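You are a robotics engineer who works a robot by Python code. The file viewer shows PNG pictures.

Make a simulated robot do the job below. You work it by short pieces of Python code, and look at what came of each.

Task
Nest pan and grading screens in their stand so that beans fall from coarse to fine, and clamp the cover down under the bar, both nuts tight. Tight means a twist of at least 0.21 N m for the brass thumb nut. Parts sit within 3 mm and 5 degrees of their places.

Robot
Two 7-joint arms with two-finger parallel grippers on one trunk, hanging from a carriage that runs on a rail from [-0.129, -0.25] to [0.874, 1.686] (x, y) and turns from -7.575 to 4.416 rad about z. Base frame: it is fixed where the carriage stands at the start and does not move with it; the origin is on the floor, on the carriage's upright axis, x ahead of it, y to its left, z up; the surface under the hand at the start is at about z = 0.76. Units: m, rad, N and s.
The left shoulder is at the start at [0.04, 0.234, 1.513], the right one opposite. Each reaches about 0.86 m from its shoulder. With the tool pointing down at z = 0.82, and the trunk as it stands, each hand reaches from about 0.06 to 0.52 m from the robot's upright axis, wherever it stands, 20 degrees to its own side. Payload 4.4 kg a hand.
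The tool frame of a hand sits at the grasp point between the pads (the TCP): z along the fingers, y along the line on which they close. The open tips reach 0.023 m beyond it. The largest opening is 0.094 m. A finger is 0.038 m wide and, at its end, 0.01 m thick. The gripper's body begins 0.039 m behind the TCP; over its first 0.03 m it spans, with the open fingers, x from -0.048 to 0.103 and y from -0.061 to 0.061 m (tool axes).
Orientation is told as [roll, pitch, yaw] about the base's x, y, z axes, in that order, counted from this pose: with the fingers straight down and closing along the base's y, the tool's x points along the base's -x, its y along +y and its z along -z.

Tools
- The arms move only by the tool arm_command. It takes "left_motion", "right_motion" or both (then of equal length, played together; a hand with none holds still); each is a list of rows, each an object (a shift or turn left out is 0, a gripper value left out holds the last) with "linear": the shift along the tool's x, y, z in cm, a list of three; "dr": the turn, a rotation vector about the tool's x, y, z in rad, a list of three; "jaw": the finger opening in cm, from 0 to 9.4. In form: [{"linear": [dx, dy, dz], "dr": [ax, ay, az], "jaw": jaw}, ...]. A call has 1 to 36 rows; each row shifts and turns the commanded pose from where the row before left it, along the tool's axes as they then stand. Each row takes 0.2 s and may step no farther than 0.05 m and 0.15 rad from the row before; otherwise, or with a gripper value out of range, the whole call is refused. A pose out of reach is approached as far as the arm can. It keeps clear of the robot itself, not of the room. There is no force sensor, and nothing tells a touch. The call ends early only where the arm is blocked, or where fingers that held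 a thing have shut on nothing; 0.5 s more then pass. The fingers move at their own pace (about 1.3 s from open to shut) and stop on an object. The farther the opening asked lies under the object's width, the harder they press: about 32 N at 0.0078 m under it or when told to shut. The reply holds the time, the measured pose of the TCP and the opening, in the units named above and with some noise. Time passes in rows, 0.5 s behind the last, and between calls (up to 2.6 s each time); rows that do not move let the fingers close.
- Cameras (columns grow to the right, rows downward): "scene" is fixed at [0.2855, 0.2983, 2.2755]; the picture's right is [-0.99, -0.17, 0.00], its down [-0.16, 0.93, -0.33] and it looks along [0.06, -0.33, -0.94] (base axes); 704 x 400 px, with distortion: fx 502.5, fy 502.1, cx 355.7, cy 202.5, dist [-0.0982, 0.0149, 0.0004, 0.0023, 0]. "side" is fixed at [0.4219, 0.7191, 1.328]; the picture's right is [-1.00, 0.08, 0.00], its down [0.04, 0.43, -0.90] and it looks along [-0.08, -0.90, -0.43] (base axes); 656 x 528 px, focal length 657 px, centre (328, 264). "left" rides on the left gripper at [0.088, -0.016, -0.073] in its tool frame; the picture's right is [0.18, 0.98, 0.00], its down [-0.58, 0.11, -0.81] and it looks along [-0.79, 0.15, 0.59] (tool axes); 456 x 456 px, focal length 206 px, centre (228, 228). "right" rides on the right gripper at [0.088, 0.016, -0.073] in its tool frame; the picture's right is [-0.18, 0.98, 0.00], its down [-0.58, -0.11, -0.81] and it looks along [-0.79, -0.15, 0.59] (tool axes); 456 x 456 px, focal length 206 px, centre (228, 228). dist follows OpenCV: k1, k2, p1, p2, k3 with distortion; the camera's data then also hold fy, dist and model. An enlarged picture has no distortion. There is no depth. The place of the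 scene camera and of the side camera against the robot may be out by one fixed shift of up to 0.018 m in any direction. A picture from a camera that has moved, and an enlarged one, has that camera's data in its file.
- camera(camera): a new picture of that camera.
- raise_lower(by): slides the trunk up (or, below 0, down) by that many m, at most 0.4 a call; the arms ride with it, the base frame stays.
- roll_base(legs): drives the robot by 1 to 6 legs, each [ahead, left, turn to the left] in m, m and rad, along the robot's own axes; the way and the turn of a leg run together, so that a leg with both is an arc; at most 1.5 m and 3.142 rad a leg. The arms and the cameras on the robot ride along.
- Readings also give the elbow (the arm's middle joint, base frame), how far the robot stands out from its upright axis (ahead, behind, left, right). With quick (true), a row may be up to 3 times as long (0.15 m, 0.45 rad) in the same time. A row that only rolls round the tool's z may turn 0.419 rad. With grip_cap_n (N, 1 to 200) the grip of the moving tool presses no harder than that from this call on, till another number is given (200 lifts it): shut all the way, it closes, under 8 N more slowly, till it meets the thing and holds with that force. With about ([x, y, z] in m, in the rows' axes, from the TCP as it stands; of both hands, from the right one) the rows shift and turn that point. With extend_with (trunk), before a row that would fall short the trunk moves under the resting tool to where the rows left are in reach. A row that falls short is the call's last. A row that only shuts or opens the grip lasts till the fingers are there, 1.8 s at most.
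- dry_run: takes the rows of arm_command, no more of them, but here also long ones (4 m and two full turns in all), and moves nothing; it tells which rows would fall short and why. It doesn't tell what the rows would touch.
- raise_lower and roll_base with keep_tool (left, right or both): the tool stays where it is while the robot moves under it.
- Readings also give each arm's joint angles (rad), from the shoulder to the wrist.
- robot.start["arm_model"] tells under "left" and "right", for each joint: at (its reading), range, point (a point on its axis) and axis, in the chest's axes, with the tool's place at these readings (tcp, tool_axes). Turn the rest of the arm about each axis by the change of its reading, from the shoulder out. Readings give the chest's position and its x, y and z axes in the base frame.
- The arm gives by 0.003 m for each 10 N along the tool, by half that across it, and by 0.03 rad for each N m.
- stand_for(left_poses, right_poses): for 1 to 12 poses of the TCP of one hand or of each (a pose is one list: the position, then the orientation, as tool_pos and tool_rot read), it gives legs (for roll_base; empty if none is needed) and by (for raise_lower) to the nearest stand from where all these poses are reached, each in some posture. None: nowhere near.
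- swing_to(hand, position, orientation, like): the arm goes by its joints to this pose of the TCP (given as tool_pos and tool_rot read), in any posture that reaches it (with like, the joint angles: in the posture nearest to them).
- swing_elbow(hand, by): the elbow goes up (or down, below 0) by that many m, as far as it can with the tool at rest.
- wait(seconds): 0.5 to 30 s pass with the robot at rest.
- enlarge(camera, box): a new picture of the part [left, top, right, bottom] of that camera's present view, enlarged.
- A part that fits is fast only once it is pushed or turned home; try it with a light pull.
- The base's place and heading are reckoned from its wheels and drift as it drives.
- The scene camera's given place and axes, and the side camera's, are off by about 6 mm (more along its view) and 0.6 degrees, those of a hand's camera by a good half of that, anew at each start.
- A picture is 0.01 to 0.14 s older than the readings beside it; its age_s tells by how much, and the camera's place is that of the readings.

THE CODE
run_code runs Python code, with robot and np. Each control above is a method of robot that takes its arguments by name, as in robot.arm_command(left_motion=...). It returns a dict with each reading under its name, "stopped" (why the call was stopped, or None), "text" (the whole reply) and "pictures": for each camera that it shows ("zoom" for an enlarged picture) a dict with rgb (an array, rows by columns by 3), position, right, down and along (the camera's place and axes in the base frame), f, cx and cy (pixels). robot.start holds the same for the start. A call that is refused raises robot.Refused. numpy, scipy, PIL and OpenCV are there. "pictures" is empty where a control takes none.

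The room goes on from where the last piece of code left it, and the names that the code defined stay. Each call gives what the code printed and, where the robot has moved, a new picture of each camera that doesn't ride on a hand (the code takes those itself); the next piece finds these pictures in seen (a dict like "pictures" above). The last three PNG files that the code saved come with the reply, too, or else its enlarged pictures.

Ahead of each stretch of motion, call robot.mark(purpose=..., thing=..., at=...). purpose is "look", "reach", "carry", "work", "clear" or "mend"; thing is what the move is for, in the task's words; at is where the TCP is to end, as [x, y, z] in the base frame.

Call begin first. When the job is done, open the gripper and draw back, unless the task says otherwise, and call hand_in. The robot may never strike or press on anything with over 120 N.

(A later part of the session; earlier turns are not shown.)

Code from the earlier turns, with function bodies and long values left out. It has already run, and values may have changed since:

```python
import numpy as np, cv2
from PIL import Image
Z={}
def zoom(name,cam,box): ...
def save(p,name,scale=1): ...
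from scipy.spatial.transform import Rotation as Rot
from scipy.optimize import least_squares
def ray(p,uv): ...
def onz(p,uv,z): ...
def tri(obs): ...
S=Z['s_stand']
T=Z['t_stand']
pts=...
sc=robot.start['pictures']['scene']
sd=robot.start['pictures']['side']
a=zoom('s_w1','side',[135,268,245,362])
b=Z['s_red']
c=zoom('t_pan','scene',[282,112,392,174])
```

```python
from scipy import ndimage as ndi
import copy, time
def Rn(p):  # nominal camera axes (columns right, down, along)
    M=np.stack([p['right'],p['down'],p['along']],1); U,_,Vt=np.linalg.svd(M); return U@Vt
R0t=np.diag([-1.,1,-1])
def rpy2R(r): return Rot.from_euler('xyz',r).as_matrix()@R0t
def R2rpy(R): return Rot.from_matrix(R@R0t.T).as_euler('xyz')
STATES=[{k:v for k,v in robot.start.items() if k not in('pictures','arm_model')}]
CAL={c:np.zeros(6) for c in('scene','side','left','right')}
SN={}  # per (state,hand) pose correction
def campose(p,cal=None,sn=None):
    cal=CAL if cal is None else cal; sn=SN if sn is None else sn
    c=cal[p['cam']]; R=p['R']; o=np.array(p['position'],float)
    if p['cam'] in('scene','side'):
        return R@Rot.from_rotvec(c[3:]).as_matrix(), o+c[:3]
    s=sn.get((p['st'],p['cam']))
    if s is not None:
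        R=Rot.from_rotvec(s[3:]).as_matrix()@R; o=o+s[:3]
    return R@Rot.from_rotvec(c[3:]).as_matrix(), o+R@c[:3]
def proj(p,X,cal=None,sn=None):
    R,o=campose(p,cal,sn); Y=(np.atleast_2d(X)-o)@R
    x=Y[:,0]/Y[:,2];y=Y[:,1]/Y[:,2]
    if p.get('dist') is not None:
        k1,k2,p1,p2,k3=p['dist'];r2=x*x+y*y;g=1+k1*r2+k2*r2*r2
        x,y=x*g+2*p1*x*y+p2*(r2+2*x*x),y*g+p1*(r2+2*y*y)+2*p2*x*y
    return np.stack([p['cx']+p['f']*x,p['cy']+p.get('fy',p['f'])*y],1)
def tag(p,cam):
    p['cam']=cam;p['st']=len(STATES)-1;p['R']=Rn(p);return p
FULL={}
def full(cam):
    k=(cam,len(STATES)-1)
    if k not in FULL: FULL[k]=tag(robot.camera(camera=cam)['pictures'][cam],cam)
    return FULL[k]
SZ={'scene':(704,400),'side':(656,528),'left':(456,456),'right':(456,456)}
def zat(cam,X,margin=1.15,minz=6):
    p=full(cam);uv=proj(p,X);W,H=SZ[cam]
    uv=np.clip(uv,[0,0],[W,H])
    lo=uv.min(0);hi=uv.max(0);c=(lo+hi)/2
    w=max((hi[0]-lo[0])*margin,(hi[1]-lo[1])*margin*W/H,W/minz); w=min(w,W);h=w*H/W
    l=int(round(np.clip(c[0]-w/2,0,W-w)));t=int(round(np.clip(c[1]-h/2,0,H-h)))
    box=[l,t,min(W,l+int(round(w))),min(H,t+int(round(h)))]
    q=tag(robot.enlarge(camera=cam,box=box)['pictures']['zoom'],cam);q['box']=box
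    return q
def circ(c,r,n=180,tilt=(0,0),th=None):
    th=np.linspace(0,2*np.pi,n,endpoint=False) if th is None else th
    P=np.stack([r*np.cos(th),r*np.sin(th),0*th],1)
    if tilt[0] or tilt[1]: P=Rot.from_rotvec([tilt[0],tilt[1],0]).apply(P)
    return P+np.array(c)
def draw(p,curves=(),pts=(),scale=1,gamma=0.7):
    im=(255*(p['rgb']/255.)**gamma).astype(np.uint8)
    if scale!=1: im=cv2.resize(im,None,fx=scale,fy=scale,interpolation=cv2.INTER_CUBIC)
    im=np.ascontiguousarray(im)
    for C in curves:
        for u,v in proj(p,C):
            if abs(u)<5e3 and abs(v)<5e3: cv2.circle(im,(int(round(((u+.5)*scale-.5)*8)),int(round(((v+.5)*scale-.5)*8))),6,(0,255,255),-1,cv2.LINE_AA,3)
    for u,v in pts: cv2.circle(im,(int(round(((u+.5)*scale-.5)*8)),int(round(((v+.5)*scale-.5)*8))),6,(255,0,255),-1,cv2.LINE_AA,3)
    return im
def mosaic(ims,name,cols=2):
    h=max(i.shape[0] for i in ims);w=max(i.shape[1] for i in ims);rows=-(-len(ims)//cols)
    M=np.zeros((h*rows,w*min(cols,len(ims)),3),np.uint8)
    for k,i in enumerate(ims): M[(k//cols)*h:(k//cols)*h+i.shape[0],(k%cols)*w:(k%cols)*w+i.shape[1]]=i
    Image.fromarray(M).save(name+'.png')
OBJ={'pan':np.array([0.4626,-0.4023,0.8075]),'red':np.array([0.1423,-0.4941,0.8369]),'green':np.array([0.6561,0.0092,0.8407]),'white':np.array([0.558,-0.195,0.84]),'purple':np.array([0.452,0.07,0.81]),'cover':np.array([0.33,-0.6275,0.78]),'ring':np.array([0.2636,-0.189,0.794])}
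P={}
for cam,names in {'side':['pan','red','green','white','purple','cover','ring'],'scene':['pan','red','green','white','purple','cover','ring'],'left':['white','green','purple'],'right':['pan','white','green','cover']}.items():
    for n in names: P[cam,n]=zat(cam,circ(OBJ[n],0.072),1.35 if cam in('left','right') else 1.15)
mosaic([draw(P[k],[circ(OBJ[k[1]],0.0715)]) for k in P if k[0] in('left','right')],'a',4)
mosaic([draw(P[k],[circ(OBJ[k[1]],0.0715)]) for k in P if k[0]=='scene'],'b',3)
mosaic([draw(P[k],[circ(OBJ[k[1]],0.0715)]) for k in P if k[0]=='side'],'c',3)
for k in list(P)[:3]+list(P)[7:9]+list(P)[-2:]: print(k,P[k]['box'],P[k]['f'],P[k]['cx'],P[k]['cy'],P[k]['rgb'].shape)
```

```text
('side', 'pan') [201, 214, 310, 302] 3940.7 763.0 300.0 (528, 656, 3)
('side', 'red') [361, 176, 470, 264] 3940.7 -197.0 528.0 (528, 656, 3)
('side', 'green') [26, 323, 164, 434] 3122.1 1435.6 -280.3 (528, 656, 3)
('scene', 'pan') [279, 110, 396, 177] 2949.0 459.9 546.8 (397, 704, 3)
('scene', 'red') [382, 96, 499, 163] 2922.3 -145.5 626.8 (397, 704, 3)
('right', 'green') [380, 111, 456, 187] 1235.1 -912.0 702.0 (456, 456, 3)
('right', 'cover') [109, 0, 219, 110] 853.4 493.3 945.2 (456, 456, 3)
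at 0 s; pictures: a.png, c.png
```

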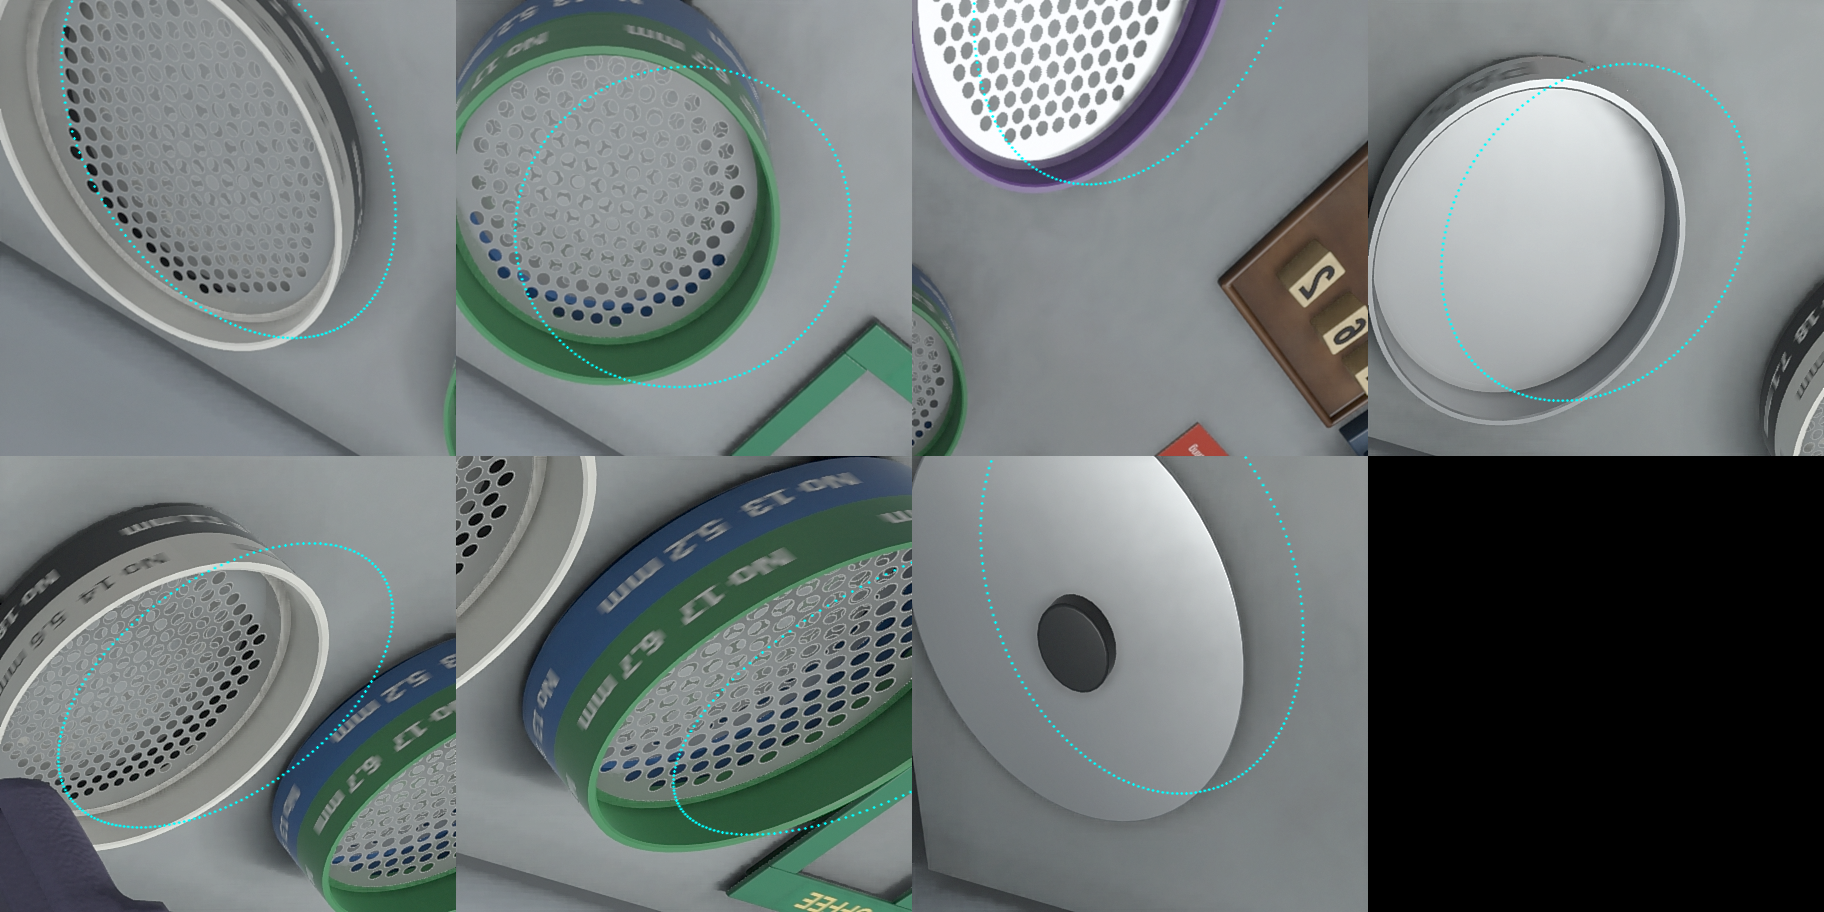

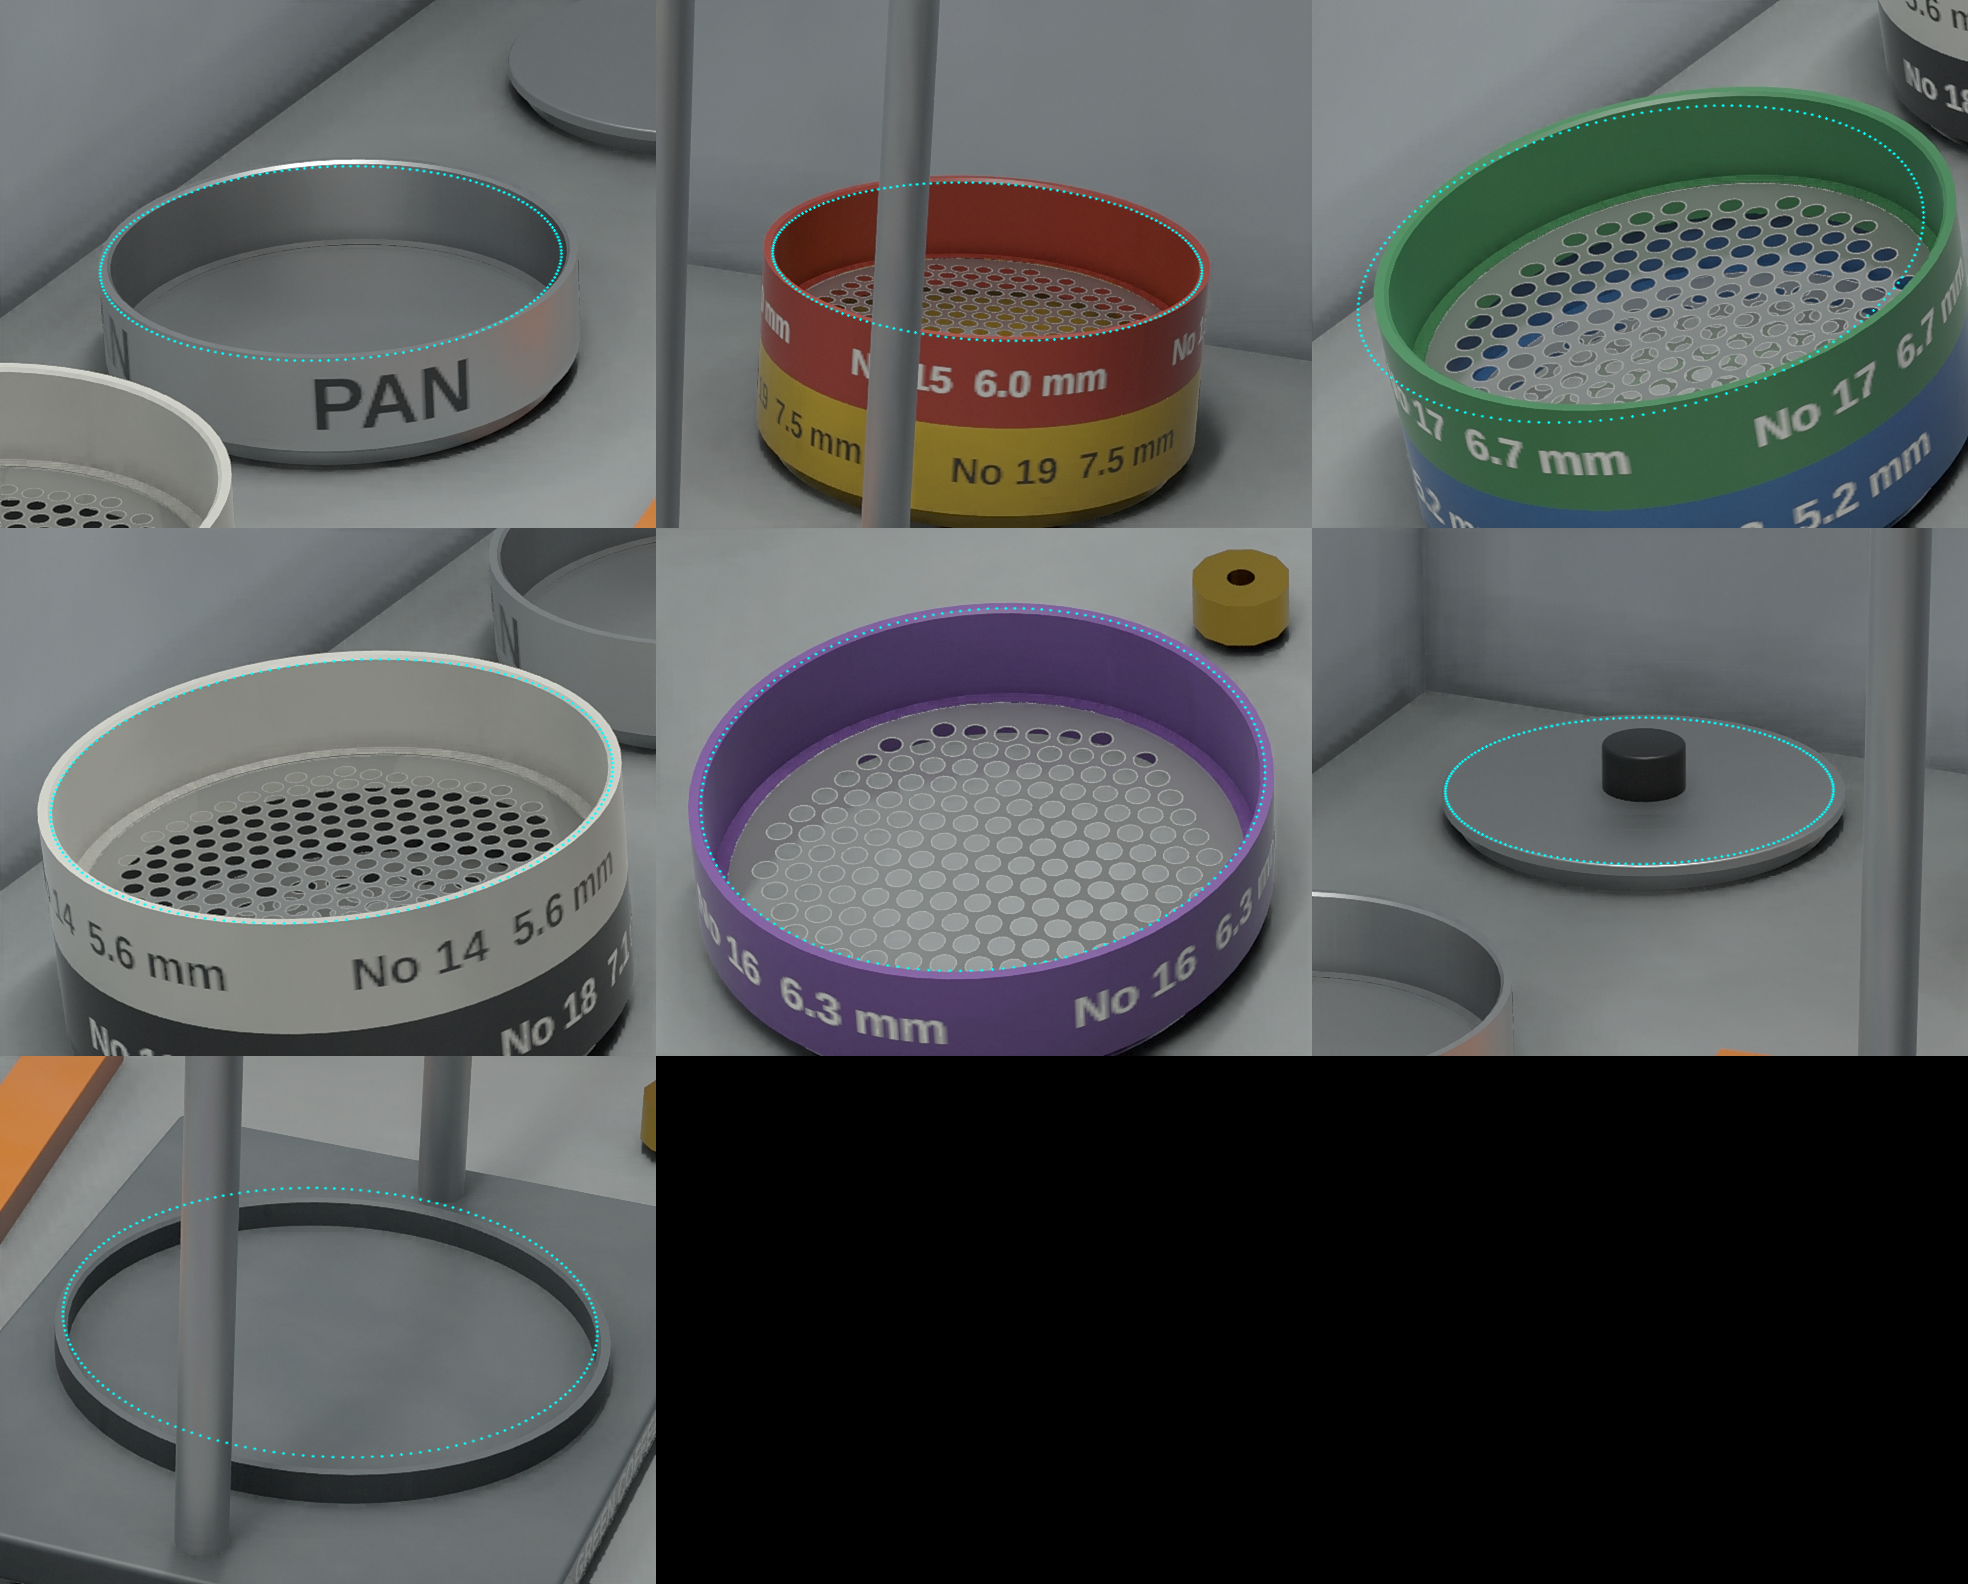

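```python
def proj(p,X,cal=None,sn=None):
    R,o=campose(p,cal,sn); Y=(np.atleast_2d(X)-o)@R
    x=Y[:,0]/Y[:,2];y=Y[:,1]/Y[:,2]
    if p.get('dist') is not None:
        k1,k2,p1,p2,k3=p['dist'];r2=x*x+y*y;g=1+k1*r2+k2*r2*r2
        x,y=x*g+2*p1*x*y+p2*(r2+2*x*x),y*g+p1*(r2+2*y*y)+2*p2*x*y
    return np.stack([p['cx']-.5+p['f']*x,p['cy']-.5+p.get('fy',p['f'])*y],1)
def rays(p,uv,cal=None,sn=None):
    R,o=campose(p,cal,sn);uv=np.atleast_2d(np.array(uv,float))
    x=(uv[:,0]+.5-p['cx'])/p['f'];y=(uv[:,1]+.5-p['cy'])/p.get('fy',p['f'])
    if p.get('dist') is not None:
        q=cv2.undistortPoints(np.stack([x,y],1)[:,None],np.eye(3),np.array(p['dist']))[:,0];x,y=q[:,0],q[:,1]
    return o,np.stack([x,y,np.ones_like(x)],1)@R.T
def onz(p,uv,z,cal=None,sn=None):
    o,d=rays(p,uv,cal,sn); return o+d*((z-o[2])/d[:,2])[:,None]
def tri(obs):
    A=np.zeros((3,3));b=np.zeros(3);rs=[]
    for p,uv in obs:
        o,d=rays(p,uv);d=d[0]/np.linalg.norm(d);M=np.eye(3)-np.outer(d,d);A+=M;b+=M@o;rs.append((o,M))
    X=np.linalg.solve(A,b)
    return X,np.array([np.linalg.norm(M@(X-o)) for o,M in rs])*1e3
def grads(p):
    if 'g' not in p:
        im=(p['rgb'].astype(np.float32)/255)**0.7*255
        p['g']=(np.stack([ndi.gaussian_filter(im[...,c],0.8,order=(0,1)) for c in range(3)],-1),np.stack([ndi.gaussian_filter(im[...,c],0.8,order=(1,0)) for c in range(3)],-1))
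    return p['g']
def gn(p,uv,n):
    gx,gy=grads(p);sh=uv.shape[:-1]
    u=uv[...,0].astype(np.float32).reshape(-1,sh[-1]);v=uv[...,1].astype(np.float32).reshape(-1,sh[-1])
    a=cv2.remap(gx,u,v,cv2.INTER_LINEAR).reshape(sh+(3,));b=cv2.remap(gy,u,v,cv2.INTER_LINEAR).reshape(sh+(3,))
    g=a*n[...,0:1]+b*n[...,1:2];t=-a*n[...,1:2]+b*n[...,0:1]
    return g,t
def cnorm(p,c,r,tilt=(0,0),n=240,th=None):
    th=np.linspace(0,2*np.pi,n,endpoint=False) if th is None else th
    uv=proj(p,circ(c,r,th=th,tilt=tilt));t=proj(p,circ(c,r,th=th+1e-3,tilt=tilt))-uv;t/=np.linalg.norm(t,axis=1)[:,None]
    N=np.stack([t[:,1],-t[:,0]],1);s=np.sign(((proj(p,circ(c,r*1.01,th=th,tilt=tilt))-uv)*N).sum(1))
    return uv,N*s[:,None]
def strength(p,uv,N,pol):
    g,t=gn(p,uv,N);m=np.linalg.norm(g,axis=-1)-np.linalg.norm(t,axis=-1)
    if pol: m=np.where((g*-pol).max(-1)>0.35*np.abs(g).max(-1),m,0)
    return np.maximum(m,0)
def cscore(p,c,r,pol=1,tilt=(0,0),th=None):
    uv,N=cnorm(p,c,r,tilt,120,th);return np.tanh(strength(p,uv,N,pol)/10).mean()
def csearch(p,c,rs,rng=40,pol=1,tilt=(0,0),th=None,step=1.5):
    best=(-1,);d=np.arange(-rng,rng+.1,step);D=np.stack(np.meshgrid(d,d),-1).reshape(-1,1,2)
    for r in rs:
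        uv,N=cnorm(p,c,r,tilt,100,th);s=np.tanh(strength(p,uv[None]+D,N[None],pol)/10).mean(1);i=s.argmax()
        if s[i]>best[0]: best=(s[i],r,D[i,0])
    return onz(p,proj(p,c)+best[2],c[2])[0],best[1],best[0]
def edges(p,uv,N,w=3,pol=1,thr=3):
    s=np.arange(-w,w+.01,0.25);Q=uv[:,None]+N[:,None]*s[None,:,None];m=strength(p,Q,N[:,None],pol);m=ndi.gaussian_filter1d(m,2,axis=1,mode='nearest')
    i=m.argmax(1);H,W=p['rgb'].shape[:2]
    ok=(i>0)&(i<len(s)-1)&(m.max(1)>thr)&(uv[:,0]>w+2)&(uv[:,0]<W-w-3)&(uv[:,1]>w+2)&(uv[:,1]<H-w-3)
    k=np.where(ok)[0];i=i[k];a,b,c=m[k,i-1],m[k,i],m[k,i+1];off=s[i]+0.25*0.5*(a-c)/(a-2*b+c-1e-9)
    return uv[k]+N[k]*off[:,None]
def cres(p,E,c,r,tilt=(0,0),cal=None,sn=None):
    # signed pixel distance of edge points from the projected circle
    nrm=Rot.from_rotvec([tilt[0],tilt[1],0]).apply([0,0,1.]) if (tilt[0] or tilt[1]) else np.array([0,0,1.])
    n=len(E);o,d=rays(p,np.vstack([E,E+[.5,0],E+[0,.5]]),cal,sn)
    X=o+d*(((c-o)@nrm)/(d@nrm))[:,None];f=np.linalg.norm(X-c,axis=1)-r
    return f[:n]/(2*np.hypot(f[n:2*n]-f[:n],f[2*n:]-f[:n]))
def cfit1(p,c,r,pol=1,ws=(5,3,2,1.5),th=None,freetilt=True):
    x=np.array([*c[:2],r,0,0]);z=c[2]
    for w in ws:
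        E=edges(p,*cnorm(p,[x[0],x[1],z],x[2],x[3:],240,th),w,pol)
        f=lambda x:np.r_[cres(p,E,np.array([x[0],x[1],z]),x[2],x[3:]),x[3:]*(20 if freetilt else 1e4)]
        x=least_squares(f,x+[0,0,0,1e-6,1e-6],loss='cauchy',f_scale=0.5,x_scale=[1e-3]*3+[1e-2]*2).x
    e=f(x)[:-2];ok=np.abs(e)<0.7
    return E[ok],x,e[ok].std()
CAL['scene'][:3]=CAL['side'][:3]=[0.0,-0.026,-0.008]
for k in OBJ: OBJ[k]=OBJ[k]+[0,-0.026,-0.008]
for cam,names in {'left':['white','green','purple'],'right':['pan','white','green','cover']}.items():
    for n in names: P[cam,n]=zat(cam,circ(OBJ[n],0.075),1.35)
ED={};FX={}
for k,p in P.items():
    c=OBJ[k[1]];r=0.0745
    for it in range(2): c,r,s=csearch(p,c,np.arange(0.0725,0.0775,0.0005),45 if it==0 else 9)
    E,x,sd=cfit1(p,c,r);ED[k]=E;FX[k]=x;print(k,round(s,2),len(E),x,round(sd,2))
mosaic([draw(P[k],pts=ED[k]) for k in P if k[0] in('left','right')],'a1',4)
mosaic([draw(P[k],pts=ED[k]) for k in P if k[0]=='scene'],'b1',2)
mosaic([draw(P[k],pts=ED[k]) for k in P if k[0]=='side'],'c1',3)
```

```text
('side', 'pan') 0.49 166 [ 0.4604 -0.4314  0.0742  0.0062 -0.0068] 0.26
('side', 'red') 0.83 215 [ 0.1414 -0.5239  0.0746 -0.0024 -0.0011] 0.27
('side', 'green') 0.65 176 [ 0.6511 -0.0236  0.0743 -0.0004 -0.0037] 0.23
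('side', 'white') 1.0 240 [ 0.5586 -0.2232  0.0744  0.0001 -0.0031] 0.1
('side', 'purple') 0.68 210 [ 0.4523  0.0439  0.0744 -0.0014 -0.0038] 0.24
('side', 'cover') 0.63 193 [ 0.3281 -0.6529  0.074  -0.0033 -0.0013] 0.23
('side', 'ring') 0.56 149 [ 0.2637 -0.209   0.074  -0.0002 -0.0032] 0.16
('scene', 'pan') 0.98 240 [ 0.4658 -0.4307  0.0757  0.0083 -0.002 ] 0.08
('scene', 'red') 0.95 228 [ 0.1426 -0.5215  0.0757  0.0113 -0.0018] 0.11
('scene', 'green') 0.48 132 [ 0.6622 -0.0187  0.0758  0.0095  0.0019] 0.14
('scene', 'white') 0.59 139 [ 0.5664 -0.2213  0.0752 -0.0033 -0.0135] 0.18
('scene', 'purple') 0.49 131 [ 0.4595  0.05    0.0758  0.0096 -0.0014] 0.1
('scene', 'cover') 0.95 240 [ 0.3311 -0.6537  0.0749  0.0032  0.0014] 0.1
('scene', 'ring') 0.78 230 [ 0.2658 -0.209   0.0755  0.0046 -0.0035] 0.12
('left', 'white') 0.78 187 [ 0.5699 -0.2282  0.0765 -0.0048 -0.0003] 0.1
('left', 'green') 0.45 105 [ 0.6627 -0.0232  0.076  -0.0078  0.005 ] 0.15
('left', 'purple') 0.4 117 [ 0.4587  0.0435  0.076  -0.0039 -0.0018] 0.11
('right', 'pan') 0.99 240 [ 0.4697 -0.4338  0.0771  0.0006 -0.001 ] 0.09
('right', 'white') 0.79 192 [ 0.5704 -0.2184  0.0771  0.0002 -0.0023] 0.1
('right', 'green') 0.44 105 [ 0.6644 -0.0123  0.0768 -0.0002 -0.0041] 0.15
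('right', 'cover') 0.75 185 [ 0.3344 -0.6642  0.0763 -0.0075  0.0035] 0.12
at 0 s; pictures: a1.png, b1.png, c1.png
```

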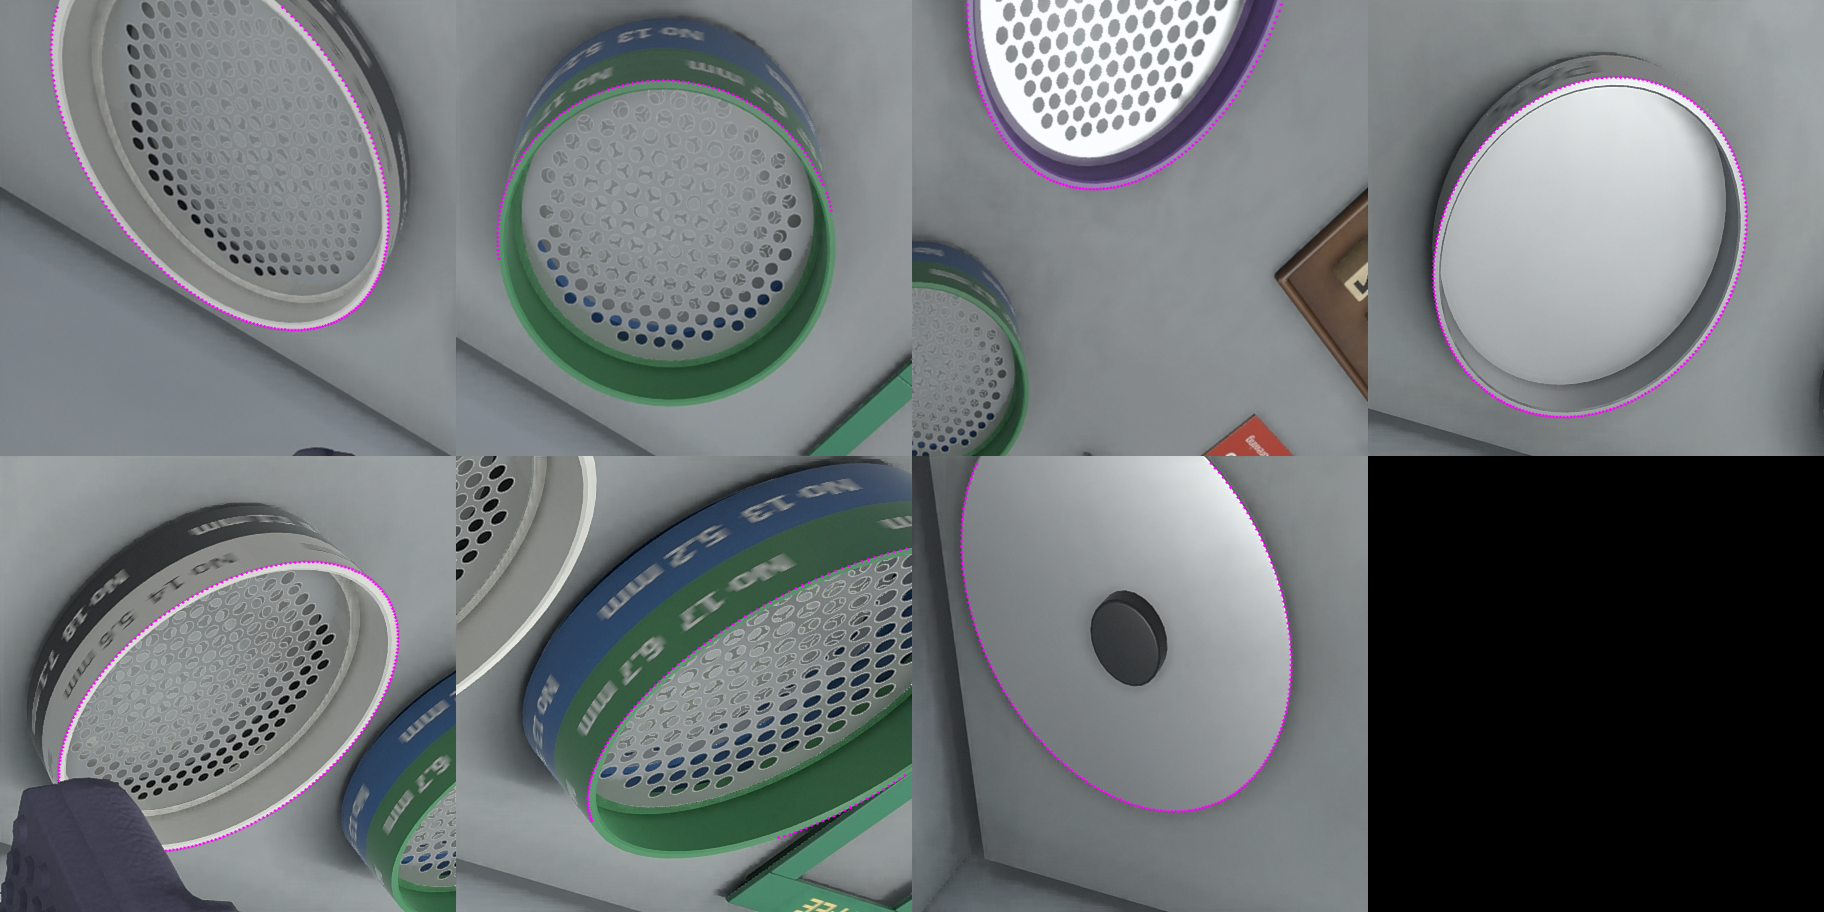

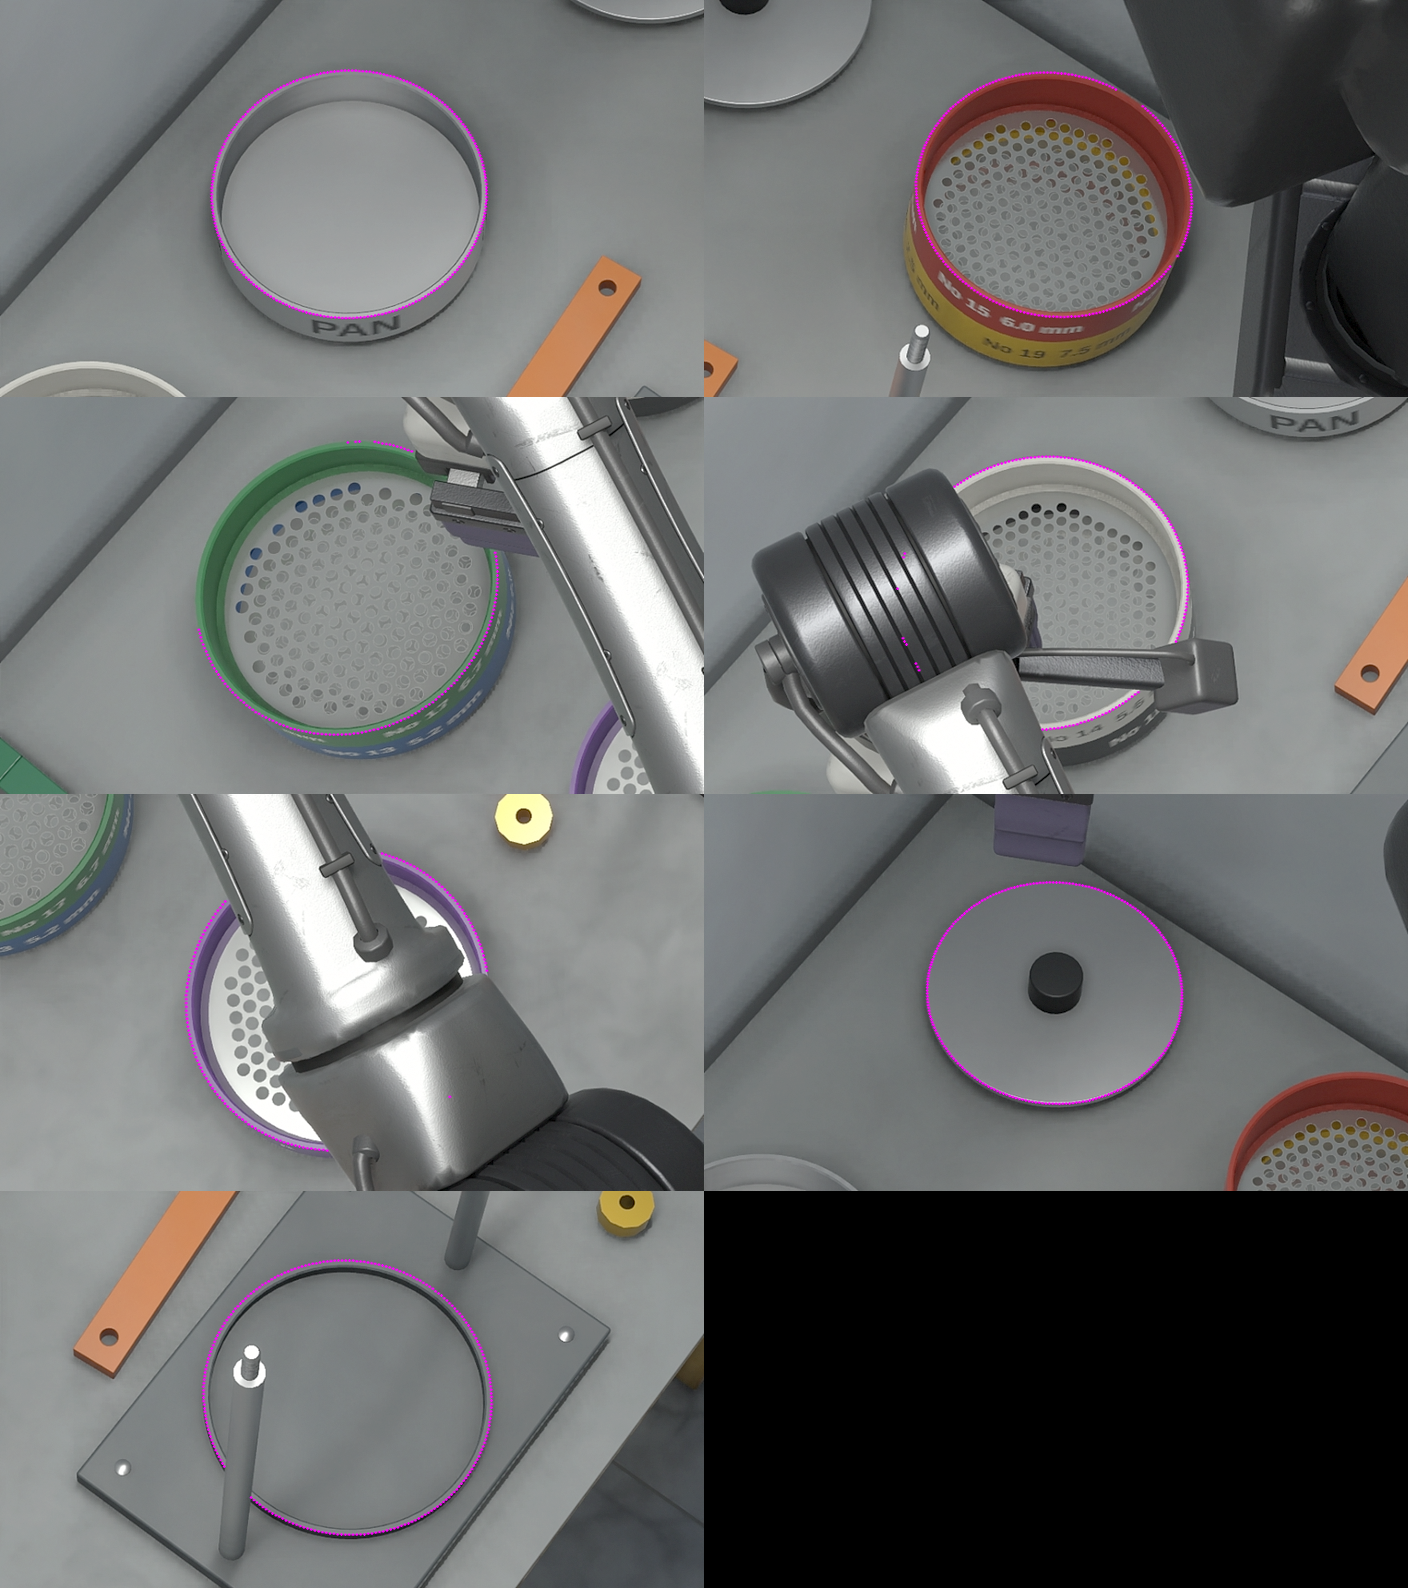

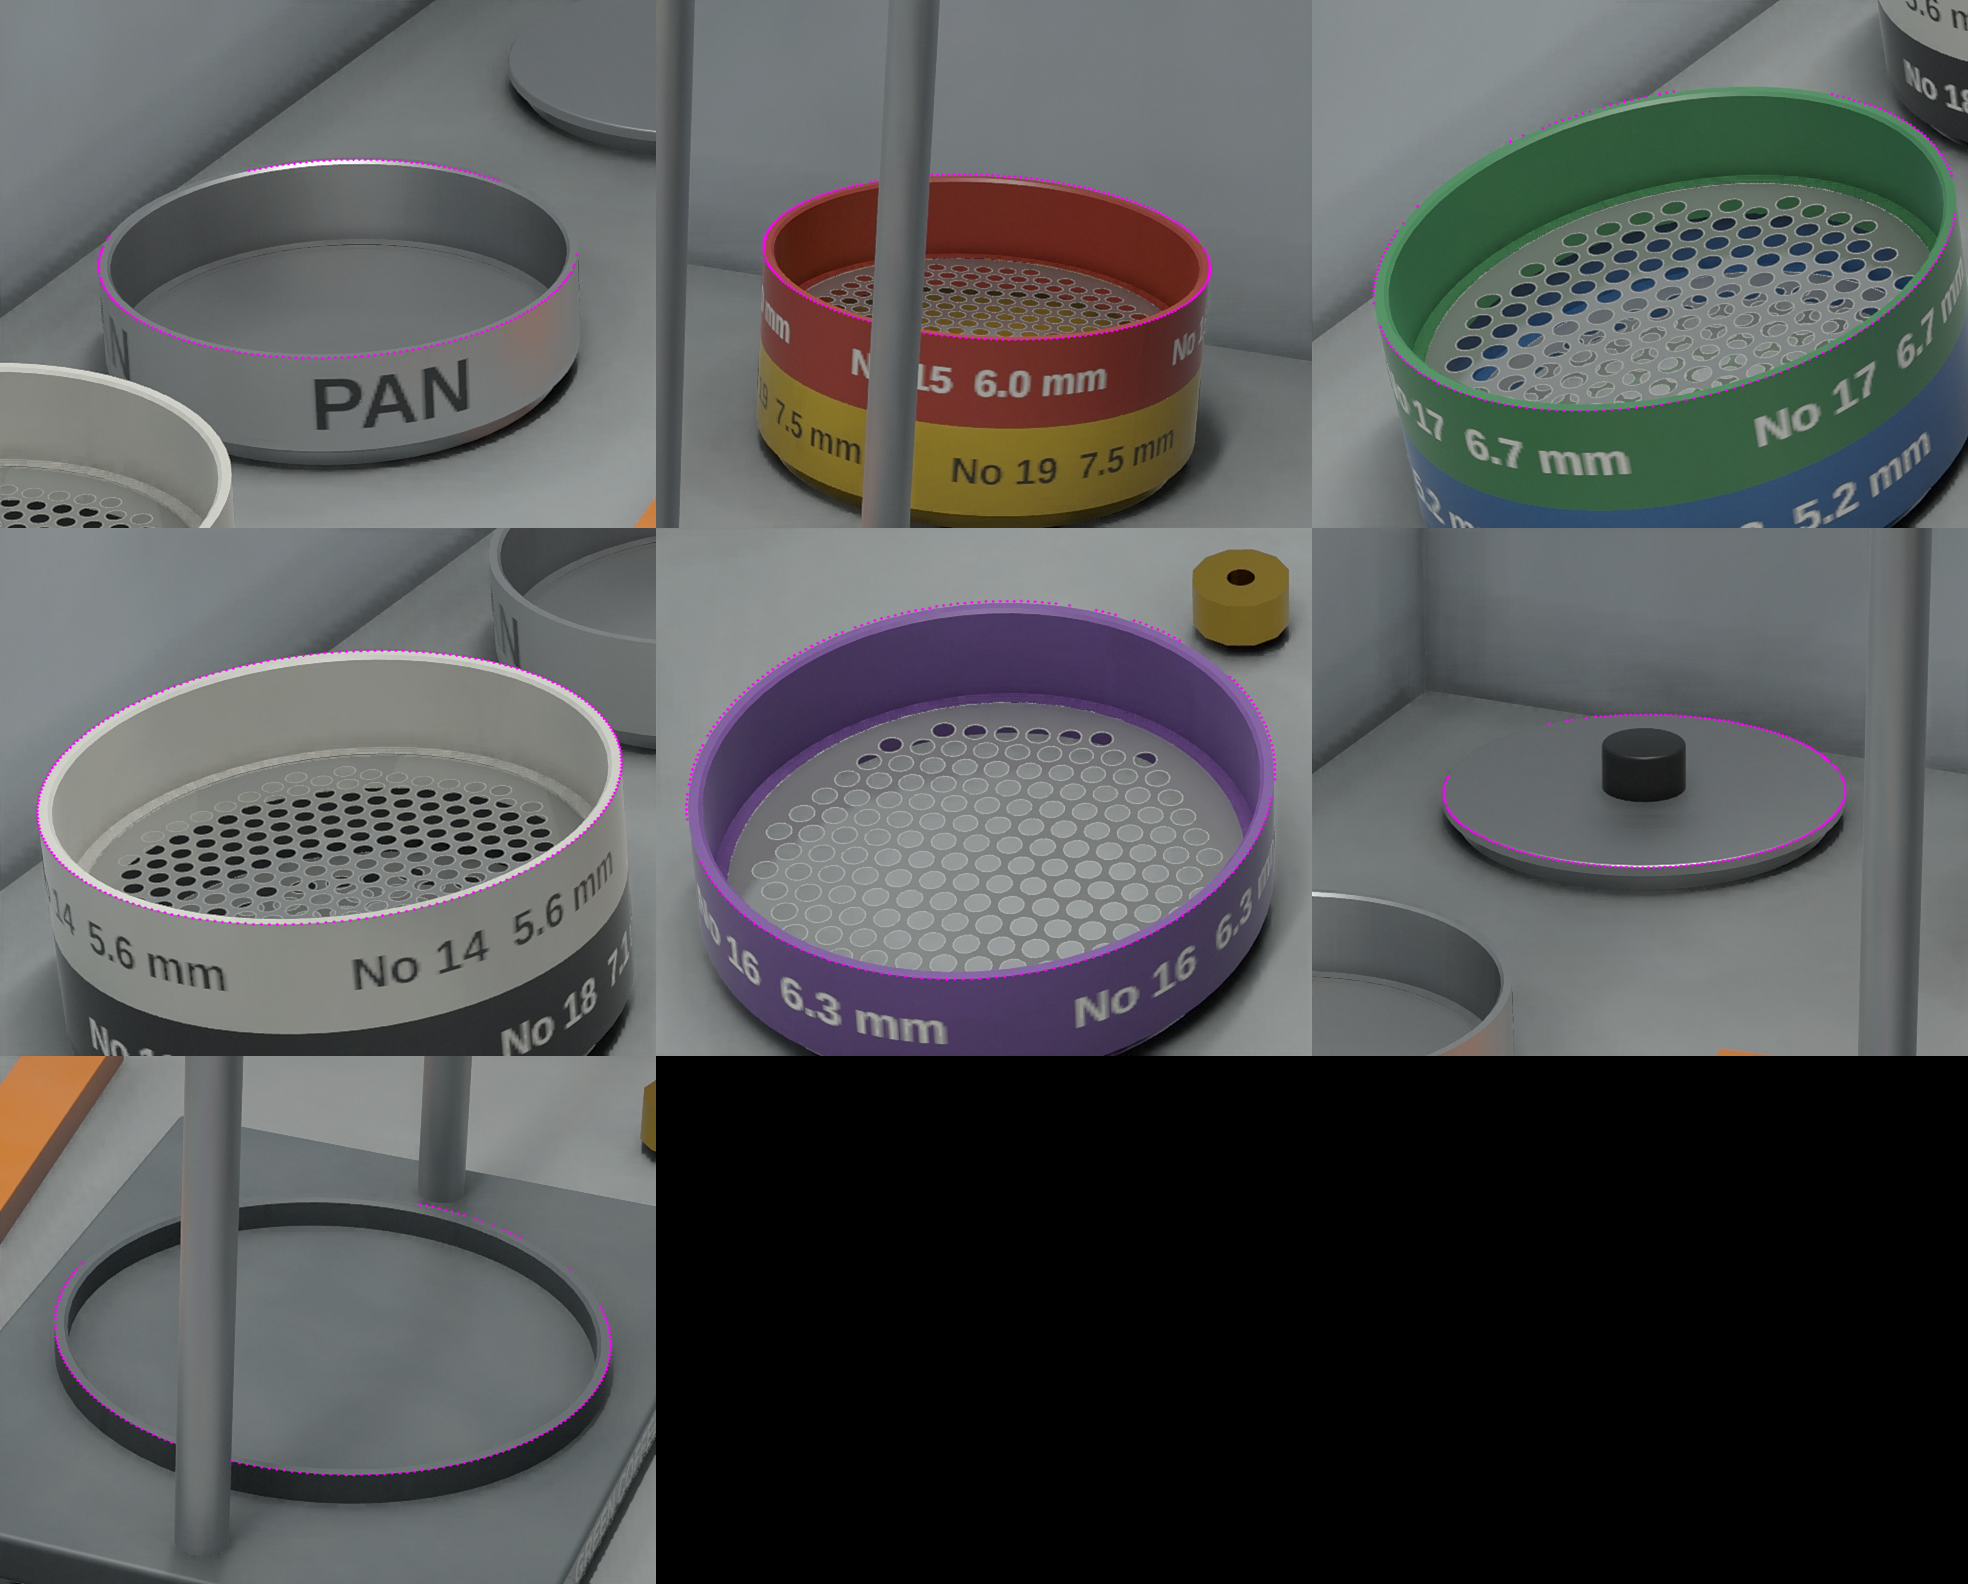

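```python
for k,p in P.items():
    if k[1] in('red','green','purple'):
        x=FX[k];z=OBJ[k[1]][2]
        E=edges(p,*cnorm(p,[x[0],x[1],z],x[2],x[3:]),1.75,0);e=cres(p,E,np.array([x[0],x[1],z]),x[2],x[3:]);ED[k]=E[np.abs(e)<1]
def sub(E,n=50): return E[np.linspace(0,len(E)-1,min(n,len(E))).astype(int)]
names=list(OBJ);cams=list(CAL)
def unpack(x):
    cal={c:x[6*i:6*i+6] for i,c in enumerate(cams)};o=24
    z1,z2,zc,zr,R,Rc,Rr=x[o:o+7];o+=7
    zz={'pan':z1,'purple':z1,'red':z2,'green':z2,'white':z2,'cover':zc,'ring':zr}
    ob={n:np.array([x[o+2*i],x[o+2*i+1],zz[n]]) for i,n in enumerate(names)}
    rr={n:R for n in names};rr['cover']=Rc;rr['ring']=Rr
    return cal,ob,rr,x[-3:]
def res(x):
    cal,ob,rr,sh=unpack(x)
    r=[cres(P[k],sub(ED[k]),ob[k[1]],rr[k[1]],cal=cal)/0.5 for k in P]
    for c in('scene','side'): r+=[(cal[c][:3]-sh)/0.006,cal[c][3:]/0.008]
    for c in('left','right'): r+=[cal[c][:3]/0.003,cal[c][3:]/0.005]
    r.append(sh/0.012)
    return np.concatenate(r)
x0=np.r_[np.concatenate([CAL[c] for c in cams]),0.8,0.832,0.772,0.785,0.075,0.075,0.075,np.concatenate([OBJ[n][:2] for n in names]),0,0,0]
s=least_squares(res,x0,x_scale=1e-3,loss='soft_l1',f_scale=2);cal,ob,rr,sh=unpack(s.x)
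for c in cal: CAL[c]=cal[c].copy();print(c,cal[c])
for n in ob: OBJ[n]=ob[n];print(n,ob[n],round(rr[n],5))
print(sh,{k:round(float(np.sqrt((cres(P[k],ED[k],ob[k[1]],rr[k[1]])**2).mean())),2) for k in P})
ang=np.arctan2(1.686+0.25,0.874+0.129);U=np.array([np.cos(ang),np.sin(ang),0]);Nn=np.array([np.sin(ang),-np.cos(ang),0]);print(np.degrees(ang))
def un(X): X=np.array(X);return np.array([X@U,X@Nn,X[...,2]]).T
def W(u,n,z): return u*U+n*Nn+np.array([0,0,z])
for n in OBJ: print(n,un(OBJ[n]))
print(robot.dry_run(right_motion=[{'linear':[-7,11,35],'dr':[0,0,1.0]}]))
mosaic([draw(full('side'),scale=2,gamma=0.55)],'a2');mosaic([draw(full('scene'),scale=2,gamma=0.55)],'b2')
```

```text
scene [ 0.     -0.0114 -0.      0.01    0.0018 -0.0066]
side [ 0.005  -0.0029  0.0065  0.001  -0.0018 -0.0041]
left [ 0.0022  0.0011 -0.0019 -0.0028  0.0016  0.0058]
right [-0.0013 -0.0009  0.0025  0.0011 -0.0027  0.0019]
pan [ 0.4683 -0.4365  0.8021] 0.0763
red [ 0.1429 -0.5292  0.8341] 0.0763
green [ 0.6631 -0.019   0.8341] 0.0763
white [ 0.5687 -0.2237  0.8341] 0.0763
purple [0.4588 0.0487 0.8021] 0.0763
cover [ 0.3337 -0.6646  0.7738] 0.07587
ring [ 0.2653 -0.2148  0.7851] 0.0763
[ 0.0022 -0.0062  0.0028] {('side', 'pan'): 1.43, ('side', 'red'): 0.2, ('side', 'green'): 0.2, ('side', 'white'): 0.23, ('side', 'purple'): 0.14, ('side', 'cover'): 0.61, ('side', 'ring'): 0.18, ('scene', 'pan'): 0.21, ('scene', 'red'): 0.15, ('scene', 'green'): 0.22, ('scene', 'white'): 0.53, ('scene', 'purple'): 0.18, ('scene', 'cover'): 0.25, ('scene', 'ring'): 0.16, ('left', 'white'): 0.16, ('left', 'green'): 0.17, ('left', 'purple'): 0.15, ('right', 'pan'): 0.16, ('right', 'white'): 0.17, ('right', 'green'): 0.18, ('right', 'cover'): 0.29}
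62.6122967290839
pan [-0.1722  0.6166  0.8021]
red [-0.4042  0.3704  0.8341]
green [0.2882 0.5975 0.8341]
white [0.063  0.6079 0.8341]
purple [0.2543 0.385  0.8021]
cover [-0.4366  0.602   0.7738]
ring [-0.0687  0.3343  0.7851]
{'stopped': None, 'text': 'every row is in reach', 'every row is in reach': '', 'pictures': {}}
at 0 s; pictures: scene, side, a2.png, b2.png
```

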